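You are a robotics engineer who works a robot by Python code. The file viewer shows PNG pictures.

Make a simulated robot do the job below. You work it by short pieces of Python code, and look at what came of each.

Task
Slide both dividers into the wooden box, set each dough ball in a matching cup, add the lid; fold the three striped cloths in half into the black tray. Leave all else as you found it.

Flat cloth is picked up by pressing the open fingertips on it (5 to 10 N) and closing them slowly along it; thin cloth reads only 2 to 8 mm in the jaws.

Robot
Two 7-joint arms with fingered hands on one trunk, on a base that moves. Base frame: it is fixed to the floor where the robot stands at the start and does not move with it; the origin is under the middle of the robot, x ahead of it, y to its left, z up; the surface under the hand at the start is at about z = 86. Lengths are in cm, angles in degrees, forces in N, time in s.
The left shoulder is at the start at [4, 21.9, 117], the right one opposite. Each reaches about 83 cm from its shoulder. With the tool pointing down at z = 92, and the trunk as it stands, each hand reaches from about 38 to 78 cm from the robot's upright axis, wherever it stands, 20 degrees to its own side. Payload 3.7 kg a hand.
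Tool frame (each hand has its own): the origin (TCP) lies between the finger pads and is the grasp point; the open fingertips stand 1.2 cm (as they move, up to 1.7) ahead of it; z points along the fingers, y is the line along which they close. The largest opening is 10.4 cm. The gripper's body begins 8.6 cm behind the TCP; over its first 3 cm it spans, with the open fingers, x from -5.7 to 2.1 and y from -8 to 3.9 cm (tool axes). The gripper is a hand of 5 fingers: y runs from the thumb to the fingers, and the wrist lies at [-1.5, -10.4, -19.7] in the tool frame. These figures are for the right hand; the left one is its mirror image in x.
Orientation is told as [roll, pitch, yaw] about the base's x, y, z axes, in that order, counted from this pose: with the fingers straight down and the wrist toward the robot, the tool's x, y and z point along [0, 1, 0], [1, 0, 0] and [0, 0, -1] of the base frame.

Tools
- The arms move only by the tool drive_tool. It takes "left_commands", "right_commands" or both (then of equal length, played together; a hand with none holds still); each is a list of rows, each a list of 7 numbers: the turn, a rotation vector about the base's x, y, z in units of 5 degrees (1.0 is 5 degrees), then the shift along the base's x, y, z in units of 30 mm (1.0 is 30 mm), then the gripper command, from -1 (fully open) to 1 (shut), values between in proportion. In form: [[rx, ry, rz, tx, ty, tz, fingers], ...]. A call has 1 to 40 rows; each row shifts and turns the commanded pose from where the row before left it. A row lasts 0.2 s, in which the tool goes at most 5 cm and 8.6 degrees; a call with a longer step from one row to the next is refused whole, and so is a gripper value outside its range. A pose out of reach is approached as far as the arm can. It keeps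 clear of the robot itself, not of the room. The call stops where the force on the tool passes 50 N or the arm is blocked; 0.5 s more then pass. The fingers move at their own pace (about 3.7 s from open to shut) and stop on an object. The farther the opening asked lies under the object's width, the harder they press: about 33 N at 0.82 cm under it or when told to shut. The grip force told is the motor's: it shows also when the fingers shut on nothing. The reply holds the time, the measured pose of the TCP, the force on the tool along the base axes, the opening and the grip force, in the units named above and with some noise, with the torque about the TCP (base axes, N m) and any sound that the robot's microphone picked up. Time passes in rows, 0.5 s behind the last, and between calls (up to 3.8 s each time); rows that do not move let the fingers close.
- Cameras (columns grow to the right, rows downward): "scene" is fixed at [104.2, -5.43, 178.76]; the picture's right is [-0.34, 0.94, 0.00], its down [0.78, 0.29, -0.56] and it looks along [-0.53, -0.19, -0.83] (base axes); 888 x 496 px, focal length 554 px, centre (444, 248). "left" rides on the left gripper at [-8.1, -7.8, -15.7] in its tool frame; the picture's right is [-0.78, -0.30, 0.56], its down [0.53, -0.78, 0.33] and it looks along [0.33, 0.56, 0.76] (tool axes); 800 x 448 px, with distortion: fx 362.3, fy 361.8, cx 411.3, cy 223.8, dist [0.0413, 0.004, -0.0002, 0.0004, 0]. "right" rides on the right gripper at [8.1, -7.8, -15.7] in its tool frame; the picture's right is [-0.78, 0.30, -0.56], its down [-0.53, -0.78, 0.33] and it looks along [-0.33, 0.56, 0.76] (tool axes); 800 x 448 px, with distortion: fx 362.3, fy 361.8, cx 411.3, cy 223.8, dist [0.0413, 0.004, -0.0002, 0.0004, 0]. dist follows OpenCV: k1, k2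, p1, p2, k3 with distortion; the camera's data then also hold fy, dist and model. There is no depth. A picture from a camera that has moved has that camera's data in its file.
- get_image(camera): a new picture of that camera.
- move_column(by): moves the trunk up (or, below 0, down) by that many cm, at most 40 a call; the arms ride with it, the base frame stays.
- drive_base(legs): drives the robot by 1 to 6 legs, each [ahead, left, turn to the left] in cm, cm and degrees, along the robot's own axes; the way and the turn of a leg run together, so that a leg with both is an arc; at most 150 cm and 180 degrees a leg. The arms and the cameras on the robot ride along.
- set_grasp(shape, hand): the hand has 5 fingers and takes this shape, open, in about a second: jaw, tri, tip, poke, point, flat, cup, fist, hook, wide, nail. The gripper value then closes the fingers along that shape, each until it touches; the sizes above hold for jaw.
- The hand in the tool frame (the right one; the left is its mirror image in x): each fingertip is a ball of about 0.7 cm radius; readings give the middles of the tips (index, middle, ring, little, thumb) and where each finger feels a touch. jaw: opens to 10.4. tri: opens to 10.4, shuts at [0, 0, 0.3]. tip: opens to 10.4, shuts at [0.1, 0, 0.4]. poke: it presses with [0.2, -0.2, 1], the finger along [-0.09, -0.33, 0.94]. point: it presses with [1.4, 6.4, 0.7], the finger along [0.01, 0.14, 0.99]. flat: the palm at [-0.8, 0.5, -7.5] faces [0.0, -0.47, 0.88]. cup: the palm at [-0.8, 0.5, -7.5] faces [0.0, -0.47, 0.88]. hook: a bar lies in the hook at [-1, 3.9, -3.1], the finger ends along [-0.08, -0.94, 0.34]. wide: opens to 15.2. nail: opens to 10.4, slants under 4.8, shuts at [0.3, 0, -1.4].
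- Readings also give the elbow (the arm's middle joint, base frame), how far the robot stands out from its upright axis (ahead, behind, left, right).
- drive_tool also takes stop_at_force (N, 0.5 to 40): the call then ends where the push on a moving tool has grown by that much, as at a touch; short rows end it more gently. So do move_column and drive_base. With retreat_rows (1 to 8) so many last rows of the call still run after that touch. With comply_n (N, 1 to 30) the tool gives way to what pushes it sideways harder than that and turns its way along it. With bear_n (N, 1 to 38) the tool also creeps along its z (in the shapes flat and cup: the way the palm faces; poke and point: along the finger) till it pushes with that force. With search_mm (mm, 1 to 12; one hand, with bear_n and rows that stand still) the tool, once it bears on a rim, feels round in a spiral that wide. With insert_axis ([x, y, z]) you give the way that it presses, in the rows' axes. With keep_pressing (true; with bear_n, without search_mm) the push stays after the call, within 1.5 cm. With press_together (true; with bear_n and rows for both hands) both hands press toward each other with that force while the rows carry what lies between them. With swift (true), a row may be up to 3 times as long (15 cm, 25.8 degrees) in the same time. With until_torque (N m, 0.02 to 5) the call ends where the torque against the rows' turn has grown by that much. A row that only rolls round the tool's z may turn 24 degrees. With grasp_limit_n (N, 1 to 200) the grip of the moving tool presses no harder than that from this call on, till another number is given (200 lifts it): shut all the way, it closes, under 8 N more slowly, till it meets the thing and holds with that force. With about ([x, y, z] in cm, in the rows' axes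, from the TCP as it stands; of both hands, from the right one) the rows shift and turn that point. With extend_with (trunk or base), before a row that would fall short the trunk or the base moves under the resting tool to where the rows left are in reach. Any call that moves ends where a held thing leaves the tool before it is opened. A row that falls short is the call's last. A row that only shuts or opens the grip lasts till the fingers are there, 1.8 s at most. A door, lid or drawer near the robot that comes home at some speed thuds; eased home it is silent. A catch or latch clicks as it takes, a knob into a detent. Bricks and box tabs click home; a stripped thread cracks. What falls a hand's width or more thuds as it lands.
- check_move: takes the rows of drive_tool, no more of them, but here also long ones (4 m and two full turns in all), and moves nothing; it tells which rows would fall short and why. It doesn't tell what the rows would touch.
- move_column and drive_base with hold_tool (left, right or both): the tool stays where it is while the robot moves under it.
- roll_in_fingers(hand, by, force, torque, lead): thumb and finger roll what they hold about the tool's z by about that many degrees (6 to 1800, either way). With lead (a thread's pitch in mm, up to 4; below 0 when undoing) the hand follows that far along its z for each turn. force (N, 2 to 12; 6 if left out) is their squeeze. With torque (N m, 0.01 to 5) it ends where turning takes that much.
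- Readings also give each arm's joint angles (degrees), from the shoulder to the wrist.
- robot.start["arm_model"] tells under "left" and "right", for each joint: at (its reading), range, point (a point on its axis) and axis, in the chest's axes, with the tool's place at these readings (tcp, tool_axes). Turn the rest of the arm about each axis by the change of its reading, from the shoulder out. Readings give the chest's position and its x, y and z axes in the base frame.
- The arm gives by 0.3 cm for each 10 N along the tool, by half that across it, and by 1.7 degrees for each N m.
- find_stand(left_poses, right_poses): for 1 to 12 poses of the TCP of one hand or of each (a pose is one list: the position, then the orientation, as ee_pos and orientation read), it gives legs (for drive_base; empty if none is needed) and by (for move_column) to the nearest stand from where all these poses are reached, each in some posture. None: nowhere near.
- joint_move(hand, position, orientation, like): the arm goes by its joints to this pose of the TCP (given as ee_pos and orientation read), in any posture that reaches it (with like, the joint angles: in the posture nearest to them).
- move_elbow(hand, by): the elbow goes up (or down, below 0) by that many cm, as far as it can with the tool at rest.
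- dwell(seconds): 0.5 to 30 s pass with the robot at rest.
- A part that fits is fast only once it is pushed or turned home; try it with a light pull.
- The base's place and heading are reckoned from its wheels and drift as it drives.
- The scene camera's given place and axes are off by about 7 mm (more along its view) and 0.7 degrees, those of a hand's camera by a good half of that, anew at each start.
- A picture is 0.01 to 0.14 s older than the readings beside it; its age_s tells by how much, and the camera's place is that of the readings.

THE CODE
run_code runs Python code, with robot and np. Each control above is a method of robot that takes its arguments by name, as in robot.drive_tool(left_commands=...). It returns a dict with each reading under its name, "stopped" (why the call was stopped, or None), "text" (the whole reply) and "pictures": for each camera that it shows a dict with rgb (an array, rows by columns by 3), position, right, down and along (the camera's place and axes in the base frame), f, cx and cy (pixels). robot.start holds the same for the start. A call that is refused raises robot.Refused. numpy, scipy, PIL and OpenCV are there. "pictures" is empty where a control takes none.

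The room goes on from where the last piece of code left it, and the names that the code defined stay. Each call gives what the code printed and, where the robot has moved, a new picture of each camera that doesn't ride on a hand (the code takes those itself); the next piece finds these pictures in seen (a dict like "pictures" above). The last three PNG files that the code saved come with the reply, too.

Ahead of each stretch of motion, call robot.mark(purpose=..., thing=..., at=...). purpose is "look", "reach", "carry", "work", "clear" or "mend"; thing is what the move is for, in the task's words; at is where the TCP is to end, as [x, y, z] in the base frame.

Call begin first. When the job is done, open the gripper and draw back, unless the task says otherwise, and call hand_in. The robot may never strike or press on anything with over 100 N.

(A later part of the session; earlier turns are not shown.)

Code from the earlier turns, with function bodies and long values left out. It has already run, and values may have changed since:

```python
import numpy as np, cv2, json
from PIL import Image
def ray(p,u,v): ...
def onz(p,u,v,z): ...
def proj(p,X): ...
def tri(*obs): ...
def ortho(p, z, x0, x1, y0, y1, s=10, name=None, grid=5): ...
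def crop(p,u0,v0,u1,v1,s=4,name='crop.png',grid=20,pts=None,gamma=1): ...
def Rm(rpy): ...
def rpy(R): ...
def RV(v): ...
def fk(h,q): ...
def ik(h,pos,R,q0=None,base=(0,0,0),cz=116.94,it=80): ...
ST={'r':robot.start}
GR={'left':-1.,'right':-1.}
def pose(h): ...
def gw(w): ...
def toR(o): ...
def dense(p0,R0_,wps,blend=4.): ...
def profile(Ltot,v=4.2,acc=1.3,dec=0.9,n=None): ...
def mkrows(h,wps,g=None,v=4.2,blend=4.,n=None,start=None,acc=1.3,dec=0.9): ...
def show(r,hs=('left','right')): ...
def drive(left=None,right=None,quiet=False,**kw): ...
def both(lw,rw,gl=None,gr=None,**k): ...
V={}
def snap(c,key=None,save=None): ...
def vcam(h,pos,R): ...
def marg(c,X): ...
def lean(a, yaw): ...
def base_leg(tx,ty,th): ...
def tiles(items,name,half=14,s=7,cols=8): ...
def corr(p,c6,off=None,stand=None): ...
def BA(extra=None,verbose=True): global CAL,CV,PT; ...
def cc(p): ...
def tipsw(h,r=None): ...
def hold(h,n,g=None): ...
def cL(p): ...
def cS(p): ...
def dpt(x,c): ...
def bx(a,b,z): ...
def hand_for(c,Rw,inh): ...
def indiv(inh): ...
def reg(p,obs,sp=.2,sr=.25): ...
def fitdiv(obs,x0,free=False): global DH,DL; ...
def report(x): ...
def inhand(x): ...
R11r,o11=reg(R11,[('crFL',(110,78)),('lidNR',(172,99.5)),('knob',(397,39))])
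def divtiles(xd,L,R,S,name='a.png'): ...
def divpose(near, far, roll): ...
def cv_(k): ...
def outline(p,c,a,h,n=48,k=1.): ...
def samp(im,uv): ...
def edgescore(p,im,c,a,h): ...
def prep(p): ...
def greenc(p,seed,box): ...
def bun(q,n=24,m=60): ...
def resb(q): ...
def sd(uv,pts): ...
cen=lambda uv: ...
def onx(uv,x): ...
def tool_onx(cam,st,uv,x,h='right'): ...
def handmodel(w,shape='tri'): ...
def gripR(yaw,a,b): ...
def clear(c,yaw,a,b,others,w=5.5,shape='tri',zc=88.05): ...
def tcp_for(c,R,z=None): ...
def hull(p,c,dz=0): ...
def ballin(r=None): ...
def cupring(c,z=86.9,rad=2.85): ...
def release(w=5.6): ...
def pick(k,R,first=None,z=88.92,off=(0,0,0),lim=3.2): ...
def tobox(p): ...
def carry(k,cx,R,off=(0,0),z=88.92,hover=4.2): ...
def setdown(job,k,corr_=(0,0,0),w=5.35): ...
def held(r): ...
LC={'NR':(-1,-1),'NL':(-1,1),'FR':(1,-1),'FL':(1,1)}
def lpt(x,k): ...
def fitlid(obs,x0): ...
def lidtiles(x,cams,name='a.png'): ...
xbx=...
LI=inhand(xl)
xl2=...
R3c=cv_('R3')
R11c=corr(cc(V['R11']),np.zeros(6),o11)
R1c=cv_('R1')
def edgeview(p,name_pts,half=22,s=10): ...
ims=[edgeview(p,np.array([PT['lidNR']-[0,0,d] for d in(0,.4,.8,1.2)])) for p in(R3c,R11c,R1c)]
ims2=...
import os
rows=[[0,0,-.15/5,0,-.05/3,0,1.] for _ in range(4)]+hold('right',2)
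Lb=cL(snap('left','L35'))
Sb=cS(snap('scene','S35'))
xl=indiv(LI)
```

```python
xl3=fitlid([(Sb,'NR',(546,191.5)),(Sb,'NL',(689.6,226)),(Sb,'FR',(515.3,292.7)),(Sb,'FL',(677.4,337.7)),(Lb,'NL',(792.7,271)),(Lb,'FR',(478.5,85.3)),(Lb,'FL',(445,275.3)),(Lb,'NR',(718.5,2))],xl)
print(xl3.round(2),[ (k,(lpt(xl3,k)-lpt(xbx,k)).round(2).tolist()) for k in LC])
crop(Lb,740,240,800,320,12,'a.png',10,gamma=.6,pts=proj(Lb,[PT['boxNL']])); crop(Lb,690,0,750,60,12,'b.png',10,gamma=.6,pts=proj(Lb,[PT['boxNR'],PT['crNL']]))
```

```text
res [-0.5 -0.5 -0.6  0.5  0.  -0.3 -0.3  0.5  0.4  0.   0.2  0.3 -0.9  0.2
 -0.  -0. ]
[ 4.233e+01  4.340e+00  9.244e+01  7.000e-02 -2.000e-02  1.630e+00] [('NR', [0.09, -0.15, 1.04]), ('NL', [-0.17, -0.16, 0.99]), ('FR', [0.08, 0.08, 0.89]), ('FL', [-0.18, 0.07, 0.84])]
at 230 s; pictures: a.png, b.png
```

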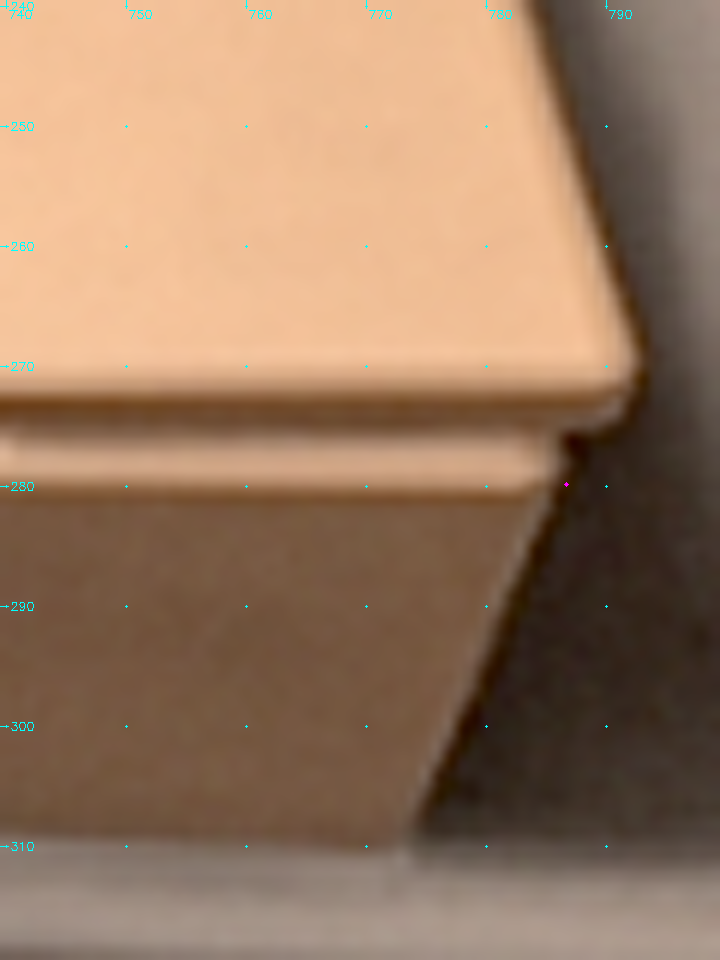

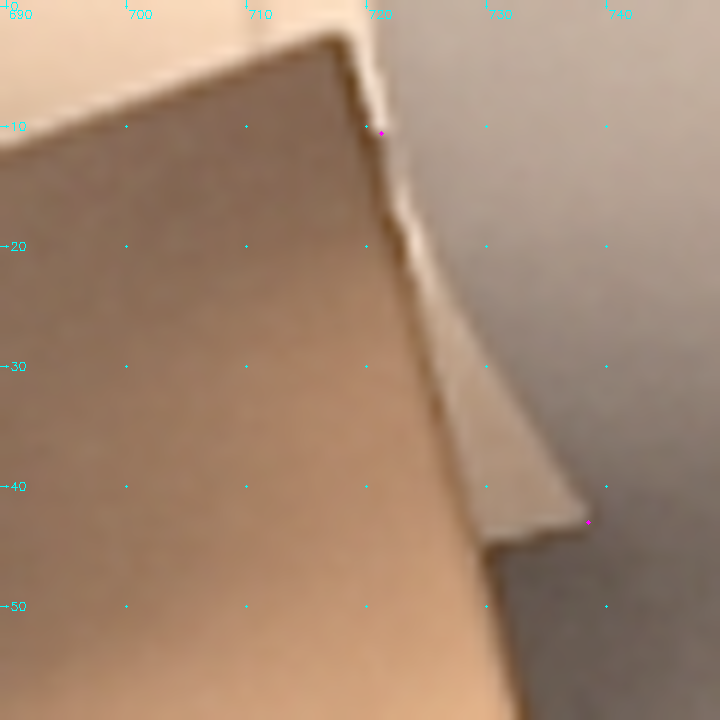

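```python
for k,ls,ll,bs,bl in [('NL',(689.6,226),(792.7,271.5),(688.3,230.8),(786.5,280)),('FL',(677.4,337.9),(445,275.6),(674.8,341),(446.7,278)),('FR',(515.3,292.7),(478.5,85.3),(513.8,294.3),(481.5,90)),('NR',(546,191.5),(718.3,2.2),(545.7,194.2),(721.5,10.5))]:
    a,ra=tri((Sb,*ls),(Lb,*ll)); b,rb=tri((Sb,*bs),(Lb,*bl)); print(k,a,(a-b).round(2),ra,rb)
A=[]
for key in('S30','S32','S34','S35'):
    row=[crop(V[key],u-12,v-12,u+12,v+12,14,'t.png',0,gamma=.7,pts=[(u,v)]) for u,v in((514,294),(675,341),(688,231),(546,194))]
    A.append(np.hstack(row))
Image.fromarray(np.vstack(A)).save('a.png'); os.remove('t.png')
```

```text
NL [29.59 18.22 92.62] [-0.19 -0.15  1.15] [0.04, 0.04] [0.03, 0.03]
FL [54.18 18.87 92.45] [-0.26  0.1   0.84] [0.02, 0.02] [0.0, 0.0]
FR [55.12 -9.47 92.45] [0.06 0.17 0.94] [0.04, 0.04] [0.04, 0.04]
NR [ 30.43 -10.05  92.44] [ 0.25 -0.03  1.05] [0.05, 0.05] [0.1, 0.1]
at 230 s; pictures: a.png
```

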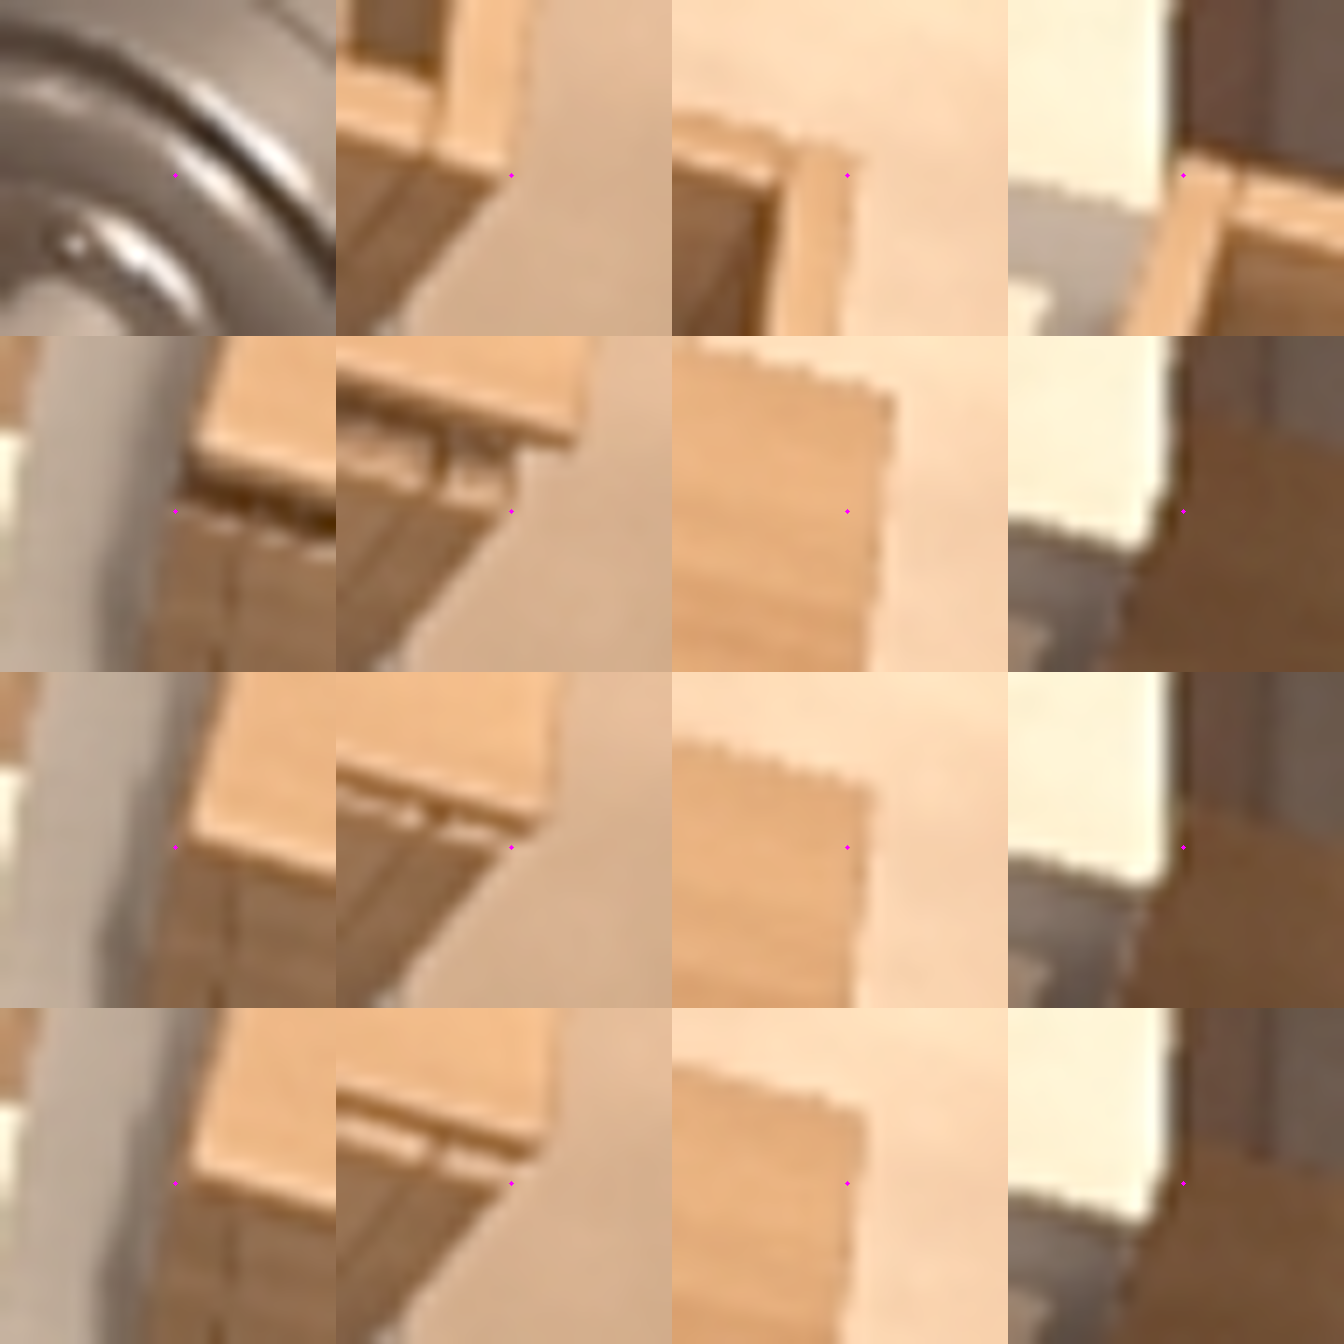

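```python
Sx=cS(V['S3'])
ortho(cS(V['S0']),85.65,24,60,-95,-8,18,'a.png',grid=2)
ortho(cS(V['S35']),85.9,52,90,-95,-48,26,'b.png',grid=2)
crop(V['S35'],60,190,300,375,6,'c.png',10,gamma=.5)
```

```text
at 230 s; pictures: a.png, b.png, c.png
```

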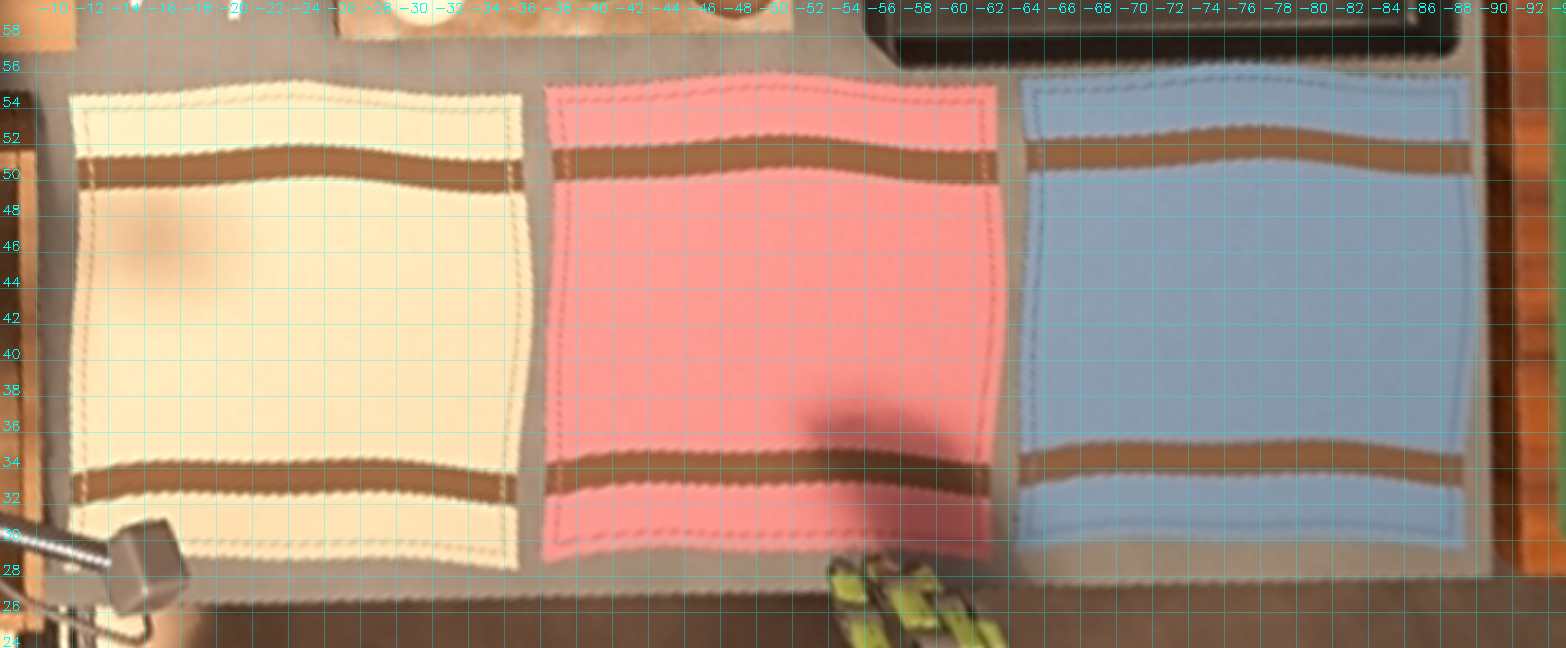

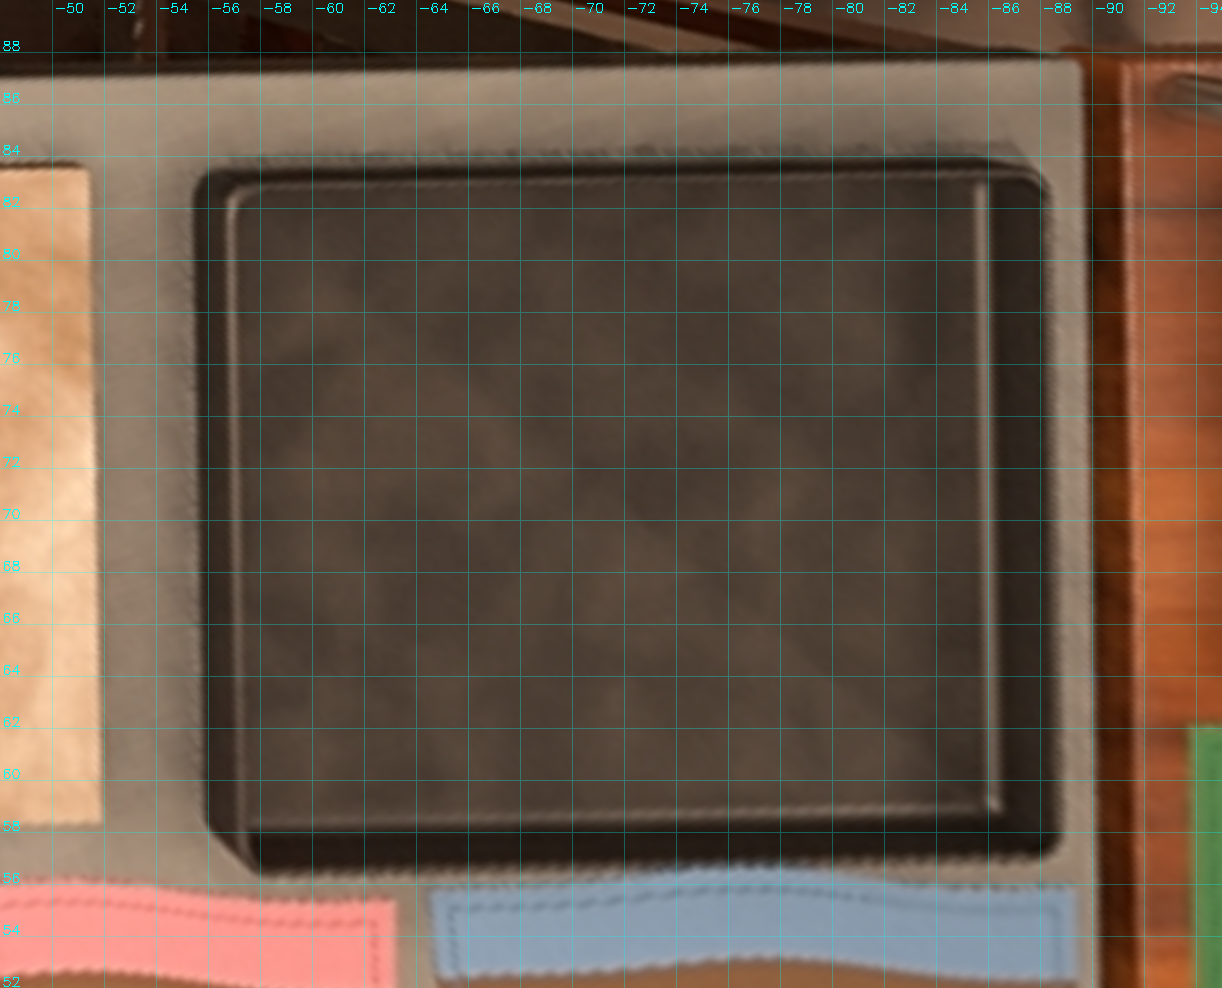

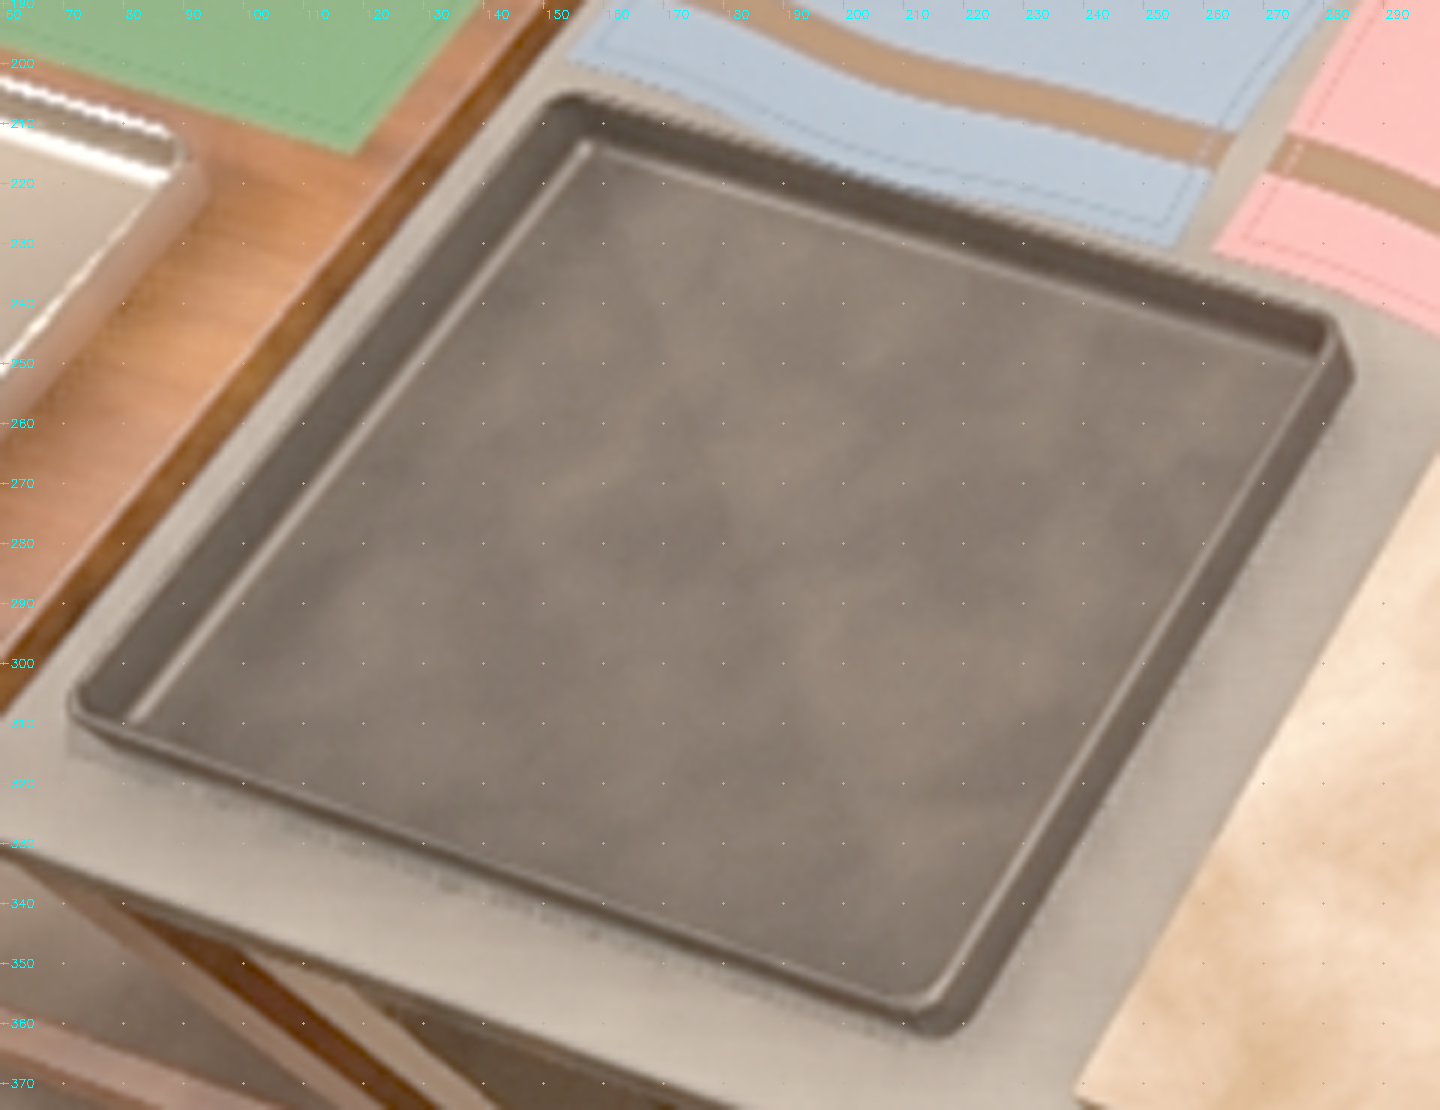

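```python
rows=[[0,0,-.15/5,.07/3,.055/3,0,1.] for _ in range(4)]+hold('right',2)
r=drive(right=rows,bear_n=6)
Lb=cL(snap('left','L36')); Sb=cS(snap('scene','S36'))
xl=indiv(LI); print(xl.round(2)); crop(Lb,430,240,800,320,4,'a.png',20,gamma=.6); crop(Sb,505,280,690,360,8,'b.png',10,gamma=.6)
lidtiles(xl2,[('S',Sb),('L',Lb)],'c.png')
```

```text
t=231.5 stopped=None base=[9.21, -17.71, 24.5] cz=121.91
 right: [42.41, 4.29, 94.92] [0.4, -0.9, 60.3] F=[-1.7, -0.1, -1.0] M=[-0.05, 0.05, 0.05] gap=2.18 gf=25.1 q=[70, 20, -85, 119, 39, -79, 63] el=[52.3, -31.69, 111.5]
 left_mean force: [-0.3, -0.1, 0.0]
 right_mean force: [-1.95, -0.86, 0.78]
 right_touch: [[0.71, 1.54, 0.35], [-0.72, 1.59, 0.43], None, None, [-0.08, -1.63, 0.27]]
[ 4.261e+01  4.370e+00  9.238e+01  4.000e-02 -2.600e-01  2.800e-01]
at 232 s; pictures: scene, a.png, b.png, c.png
```

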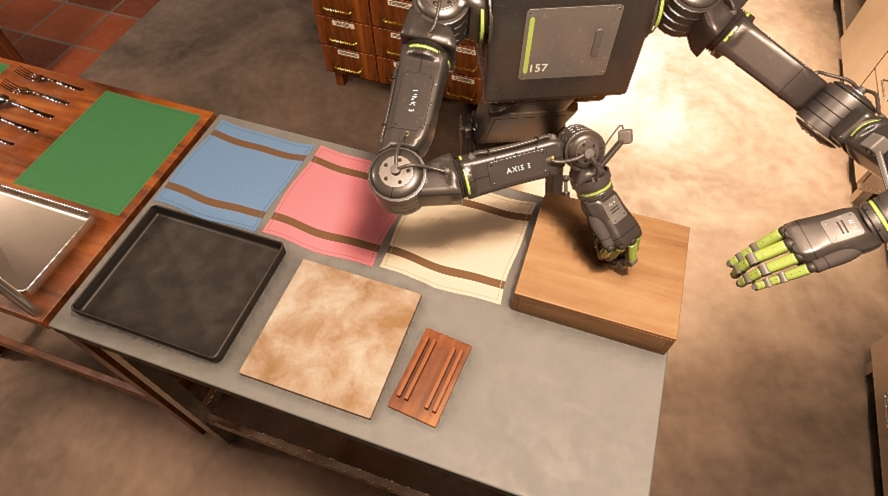

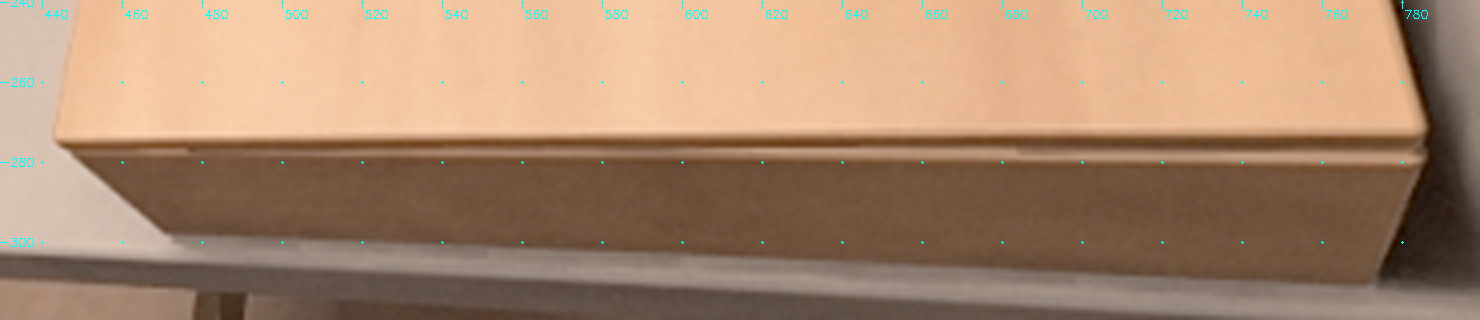

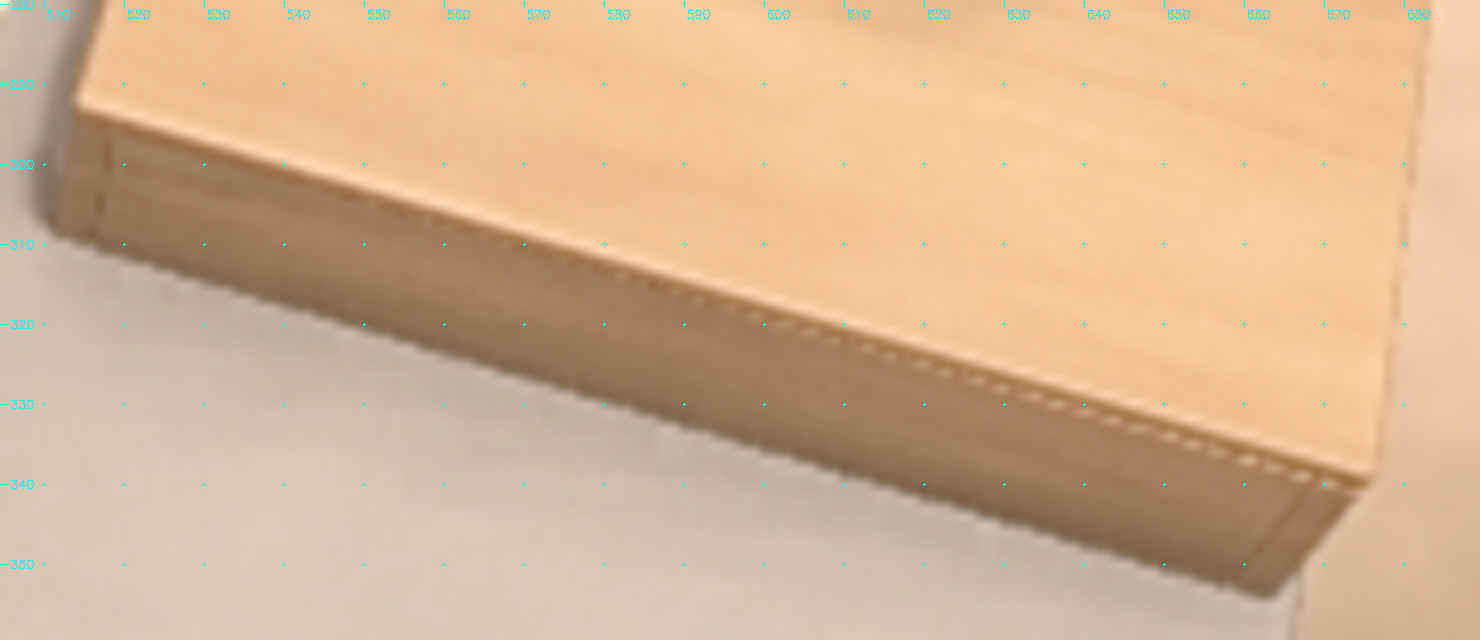

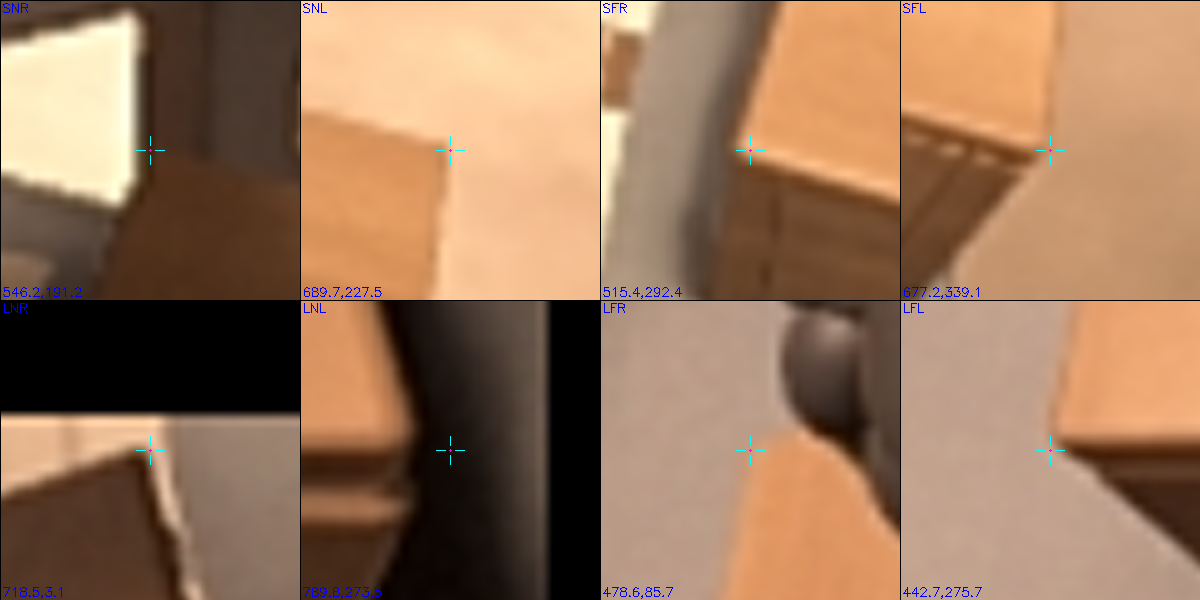

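```python
print(tri((Sb,663,354),(Lb,471.5,297.5)))
def Rr(yaw=12,b=0,a=0): return RV([0,b,0])@gripR(yaw,a,0)
def Rl(yaw=12,b=0,a=0): return RV([0,b,0])@gripR(-yaw,-a,0)
for base,items in [((1,-24.5,0),[('cream',41.7,-15.1,-34.8,87.3,0),('up',47,-15.1,-34.8,104,-15)]),
                   ((3,-64,0),[('pink',42.2,-41,-61,87.3,0),('blue',42.7,-67.3,-87.3,87.3,0),('pinkup',47,-41,-61,104,-15),('blueup',47,-67.3,-87.3,104,-15),('far',78,-61,-81,102,-30),('touch',77,-61,-81,98,-30),('end',62,-61,-81,88.5,-30)])]:
    for n,x,yl,yr,z,b in items:
        print(n,'L',ik('left',[x,yl,z],Rl(b=b),q0=[40,35,-30,110,50,-90,10],base=base,cz=122,it=50),'\n    R',ik('right',[x,yr,z],Rr(b=b),q0=[40,35,-30,110,50,-90,10],base=base,cz=122,it=50))
```

```text
(array([54.3 , 18.69, 85.63]), [0.01, 0.01])
cream L (array([ 24.,  30., -47., 124.,  14., -88.,  44.]), 0.0, 0.0, array([17., 12., 97.])) 
    R (array([ 23.,  32., -46., 125.,  15., -86.,  44.]), 0.0, 0.0, array([ 17., -62.,  97.]))
up L (array([ 50.,  32., -50., 131.,  23., -98.,  51.]), 0.0, 0.0, array([ 27.,  13., 105.])) 
    R (array([ 49.,  34., -48., 132.,  25., -97.,  50.]), 0.0, 0.0, array([ 26., -63., 105.]))
pink L (array([  7.,  51., -25., 129.,  29., -72.,  35.]), 0.0, 0.0, array([ 11., -18., 102.])) 
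    R (array([ 30.,  11., -60., 115.,   3., -96.,  52.]), 0.0, 0.0, array([ 23., -90.,  95.]))
blue L (array([ 31.,  10., -61., 113.,   3., -96.,  52.]), 0.0, 0.0, array([ 24., -38.,  95.])) 
    R (array([  6.,  52., -24., 128.,  31., -71.,  34.]), 0.0, 0.0, array([  11., -110.,  102.]))
pinkup L (array([ 30.,  57., -23., 138.,  39., -82.,  40.]), 0.0, 0.0, array([ 17., -16., 107.])) 
    R (array([  56.,   11.,  -63.,  122.,   13., -108.,   59.]), 0.0, 0.0, array([ 33., -90., 105.]))
blueup L (array([  56.,    9.,  -63.,  121.,   12., -108.,   59.]), 0.0, 0.0, array([ 34., -39., 105.])) 
    R (array([ 27.,  58., -21., 138.,  40., -80.,  39.]), 0.0, 0.0, array([  17., -112.,  107.]))
far L (array([ 61.,   3., -45.,  58.,   5., -47.,  32.]), 0.0, 0.0, array([ 35., -42., 108.])) 
    R (array([ 55.,  17., -32.,  67.,  19., -45.,  12.]), 0.0, 0.0, array([ 33., -94., 106.]))
touch L (array([ 56.,   3., -44.,  59.,   1., -44.,  34.]), 0.0, 0.0, array([ 34., -42., 106.])) 
    R (array([ 50.,  17., -31.,  68.,  17., -42.,  13.]), 0.0, 0.0, array([ 31., -94., 104.]))
end L (array([ 27.,  11., -44.,  92., -18., -53.,  41.]), 0.0, 0.0, array([ 23., -37.,  95.])) 
    R (array([ 19.,  24., -27., 100.,   1., -43.,  25.]), 0.0, 0.0, array([ 18., -98.,  95.]))
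at 232 s; pictures: none, as the robot has not moved
```

```python
robot.mark(purpose="clear",thing="lid",at=[42.4,4.3,102])
r=drive(right=hold('right',1,gw(5)),quiet=True)
p_,R_=pose('right')
r=drive(right=mkrows('right',[(p_+[0,0,5],None),(p_+[0,-3,7.5],None)],blend=2.5),quiet=True)
Lb=cL(snap('left','L37')); Sb=cS(snap('scene','S37')); crop(Lb,430,240,800,320,4,'a.png',20,gamma=.6)
robot.mark(purpose="reach",thing="cream striped cloth",at=[41.7,-34.8,87.3])
leg=base_leg(1.5,-24.5,0); print(leg)
r=robot.drive_base(legs=[leg]); ST['r']=r
r=robot.set_grasp(shape='tri',hand='left'); ST['r']=r; GR['left']=-1.; show(r)
snap('left','L38','l.png'); snap('right','R38','r.png')
```

```text
[-9.046020746219298, -5.047649941920391, -24.5]
t=238.2 stopped=None base=[2.08, -24.24, 0.1] cz=121.92
 left: [53.21, 0.72, 107.92] [-5.4, -8.8, -83.8] F=[-0.1, 0.1, 0.3] M=[0.02, -0.02, 0.01] gap=10.21 gf=0.1 q=[67, 44, -39, 73, 106, -98, -54] el=[28.31, 19.2, 114.09]
 right: [39.81, -20.48, 102.31] [0.4, -1.0, 35.8] F=[0.4, -0.2, 0.5] M=[0.0, 0.09, 0.06] gap=5.03 gf=0.0 q=[76, 23, -77, 127, 50, -86, 63] el=[35.49, -56.59, 115.21]
at 238 s; pictures: scene, a.png, l.png, r.png
```

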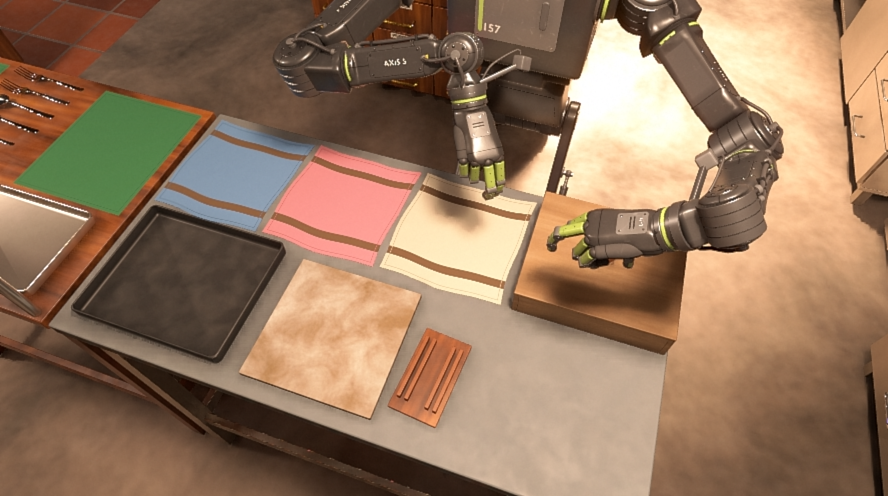

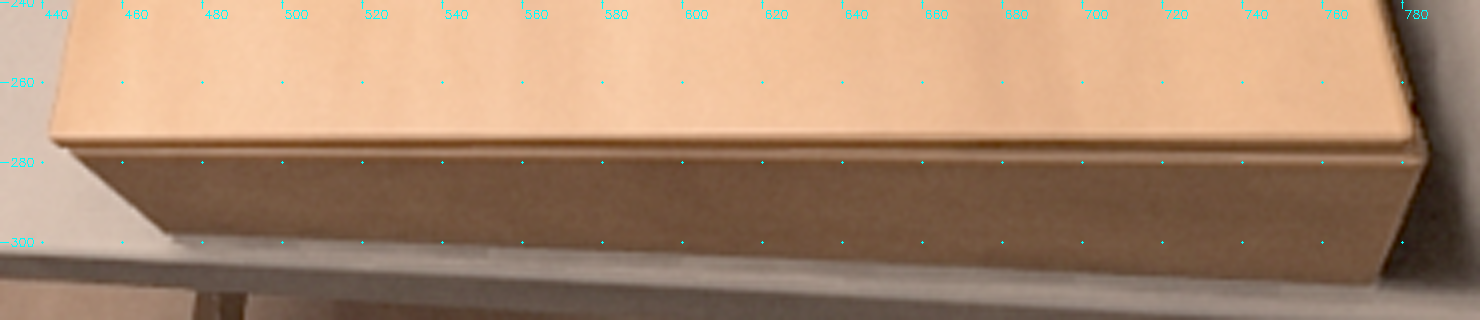

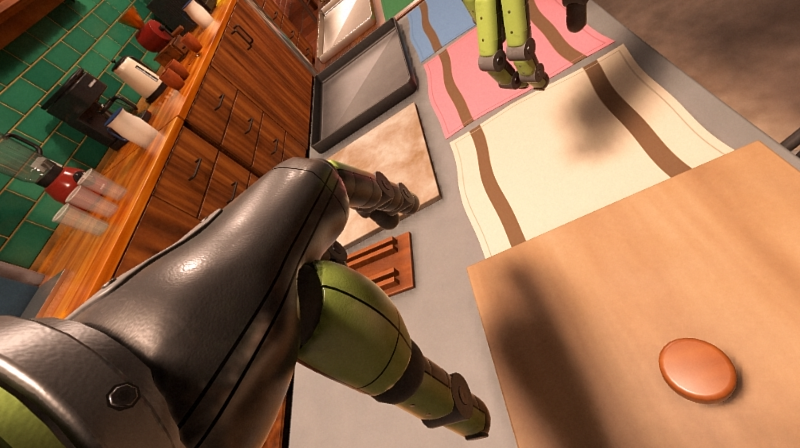

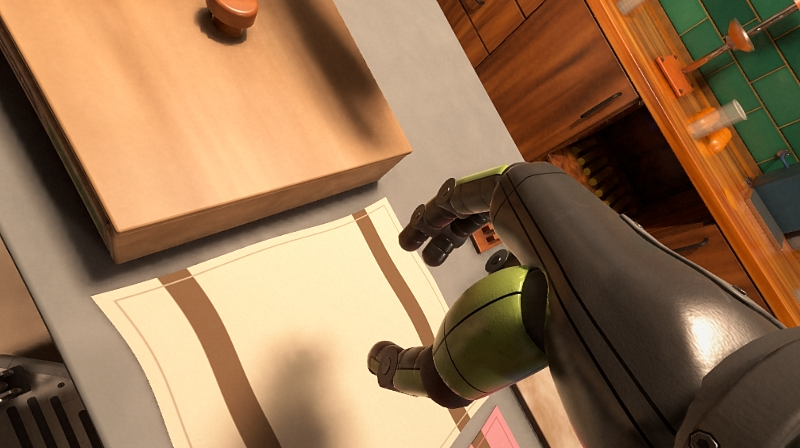

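```python
R38=cc(V['R38']); L38=cc(V['L38'])
crop(R38,0,0,200,280,5,'a.png',20,gamma=.5)
crop(R38,330,110,430,200,10,'b.png',10,gamma=.5)
Sb=cS(snap('scene','S38')); lidtiles(xl2,[('S',Sb),('L',cL(V['L37']))],'c.png')
```

```text
at 238 s; pictures: a.png, b.png, c.png
```

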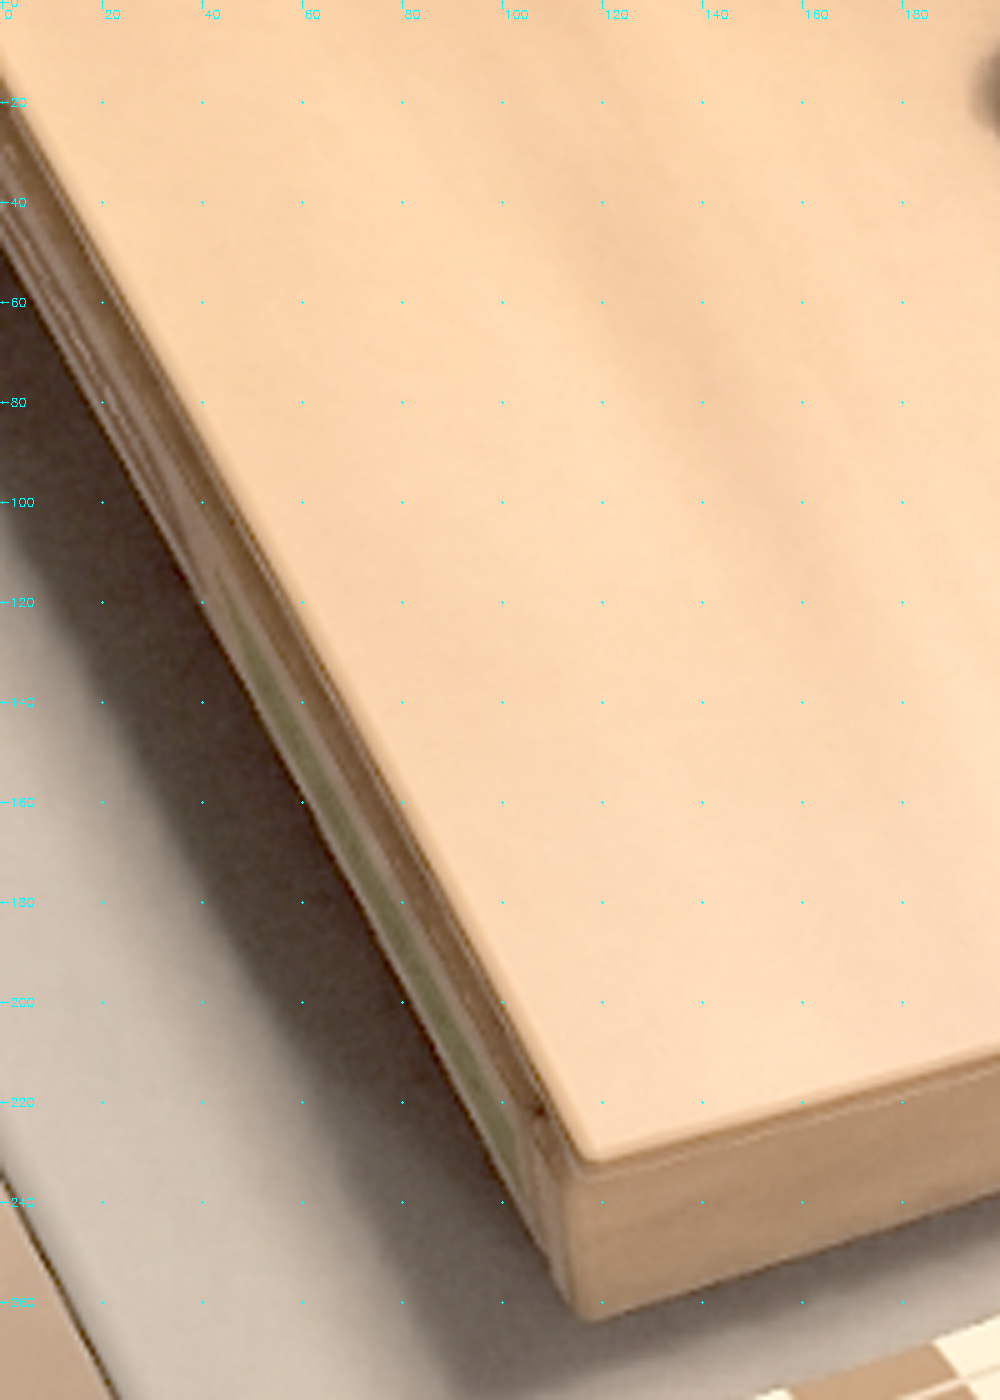

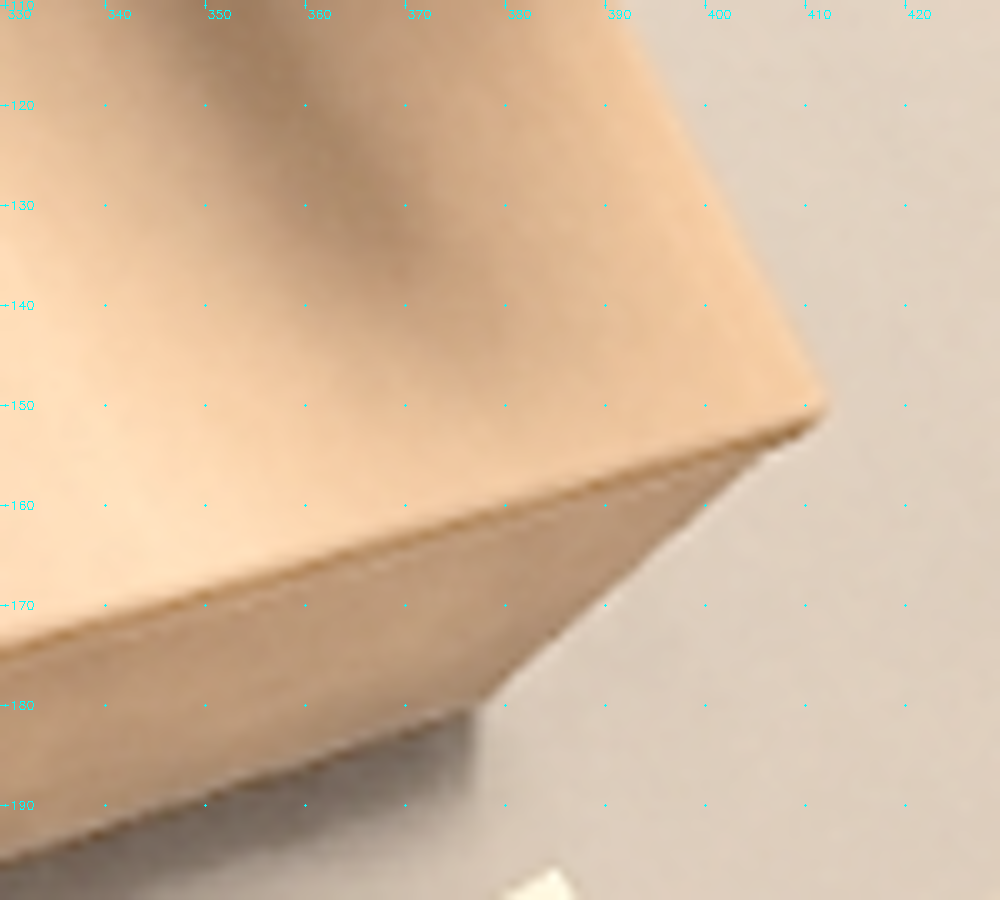

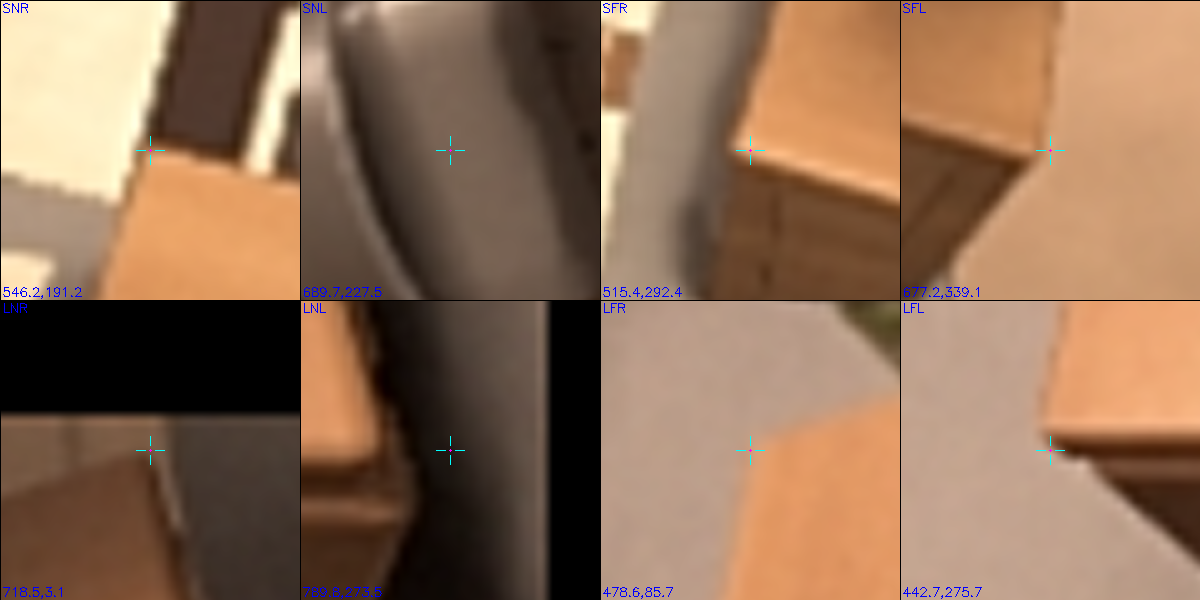

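```python
OB2={'R38':[('crNL',(91,296)),('crFL',(385,196.3)),('pkFL',(496,405))],'L38':[('crNR',(623,43)),('crFR',(450,142)),('pkFL',(446,138)),('pkNL',(615,41)),('bdNL',(441,197))]}
tiles([(k+v,V[v],uv) for v,o in OB2.items() for k,uv in o]+[('lidNR',V['L38'],(758,141)),('lidFR',V['L38'],(467,268)),('lidNR',V['R38'],(118,231.5)),('lidFR',V['R38'],(412.5,150.5))],'a.png',half=12,s=10,cols=6)
```

```text
at 238 s; pictures: a.png
```

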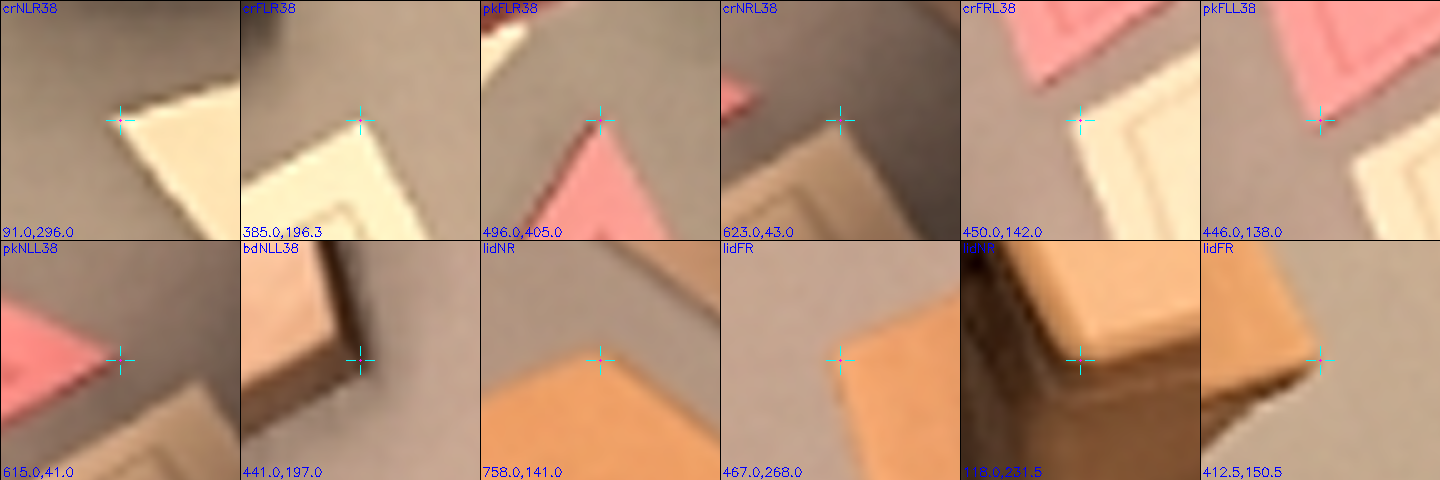

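```python
s=snap('scene','S39','s.png'); l=snap('left','L39','l.png'); r_=snap('right','R39','r.png')
show(ST['r']); print(GR)
print(ST['r']['text'])
```

```text
t=238.2 stopped=None base=[2.08, -24.24, 0.1] cz=121.92
 left: [53.21, 0.72, 107.92] [-5.4, -8.8, -83.8] F=[-0.1, 0.1, 0.3] M=[0.02, -0.02, 0.01] gap=10.21 gf=0.1 q=[67, 44, -39, 73, 106, -98, -54] el=[28.31, 19.2, 114.09]
 right: [39.81, -20.48, 102.31] [0.4, -1.0, 35.8] F=[0.4, -0.2, 0.5] M=[0.0, 0.09, 0.06] gap=5.03 gf=0.0 q=[76, 23, -77, 127, 50, -86, 63] el=[35.49, -56.59, 115.21]
{'left': -1.0, 'right': 0.03846153846153855}
time: 238.2
left_ee_pos: [53.21, 0.72, 107.92]
left_orientation: [-5.4, -8.8, -83.8]
left_ft_force: [-0.1, 0.1, 0.3]
left_moment: [0.02, -0.02, 0.01]
left_finger_gap: 10.21
left_grasp_force: 0.1
left_shape: tri
left_fingertips: [[-0.75, 5.82, 0.29], [0.96, 5.87, 0.41], [2.57, -0.68, -5.33], [3.68, -0.89, -5.55], [0.02, -5.96, 0.16]]
left_joint angles: [66.7, 44.3, -39.2, 73.2, 106.3, -97.6, -54.4]
left_elbow: [28.31, 19.2, 114.09]
right_ee_pos: [39.81, -20.48, 102.31]
right_orientation: [0.4, -1.0, 35.8]
right_ft_force: [0.4, -0.2, 0.5]
right_moment: [0.0, 0.09, 0.06]
right_finger_gap: 5.03
right_grasp_force: 0.0
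right_shape: tri
right_fingertips: [[0.9, 3.25, 0.51], [-0.94, 3.18, 0.4], [-2.57, -0.7, -5.51], [-3.64, -0.79, -6.2], [-0.06, -3.38, 0.27]]
right_joint angles: [76.1, 23.3, -76.7, 127.0, 49.9, -86.4, 62.9]
right_elbow: [35.49, -56.59, 115.21]
trunk travel left (down, up): [-45.7, 1.5]
robot x, y, heading: [2.08, -24.24, 0.1]
stands out: [58.0, 30.0, 51.0, 39.0]
chest position: [2.63, -23.9, 121.92]
chest axes: [[1.0, 0.0046, -0.0029], [-0.0046, 1.0, -0.0012], [0.0029, 0.0012, 1.0]]
at 238 s; pictures: s.png, l.png, r.png
```

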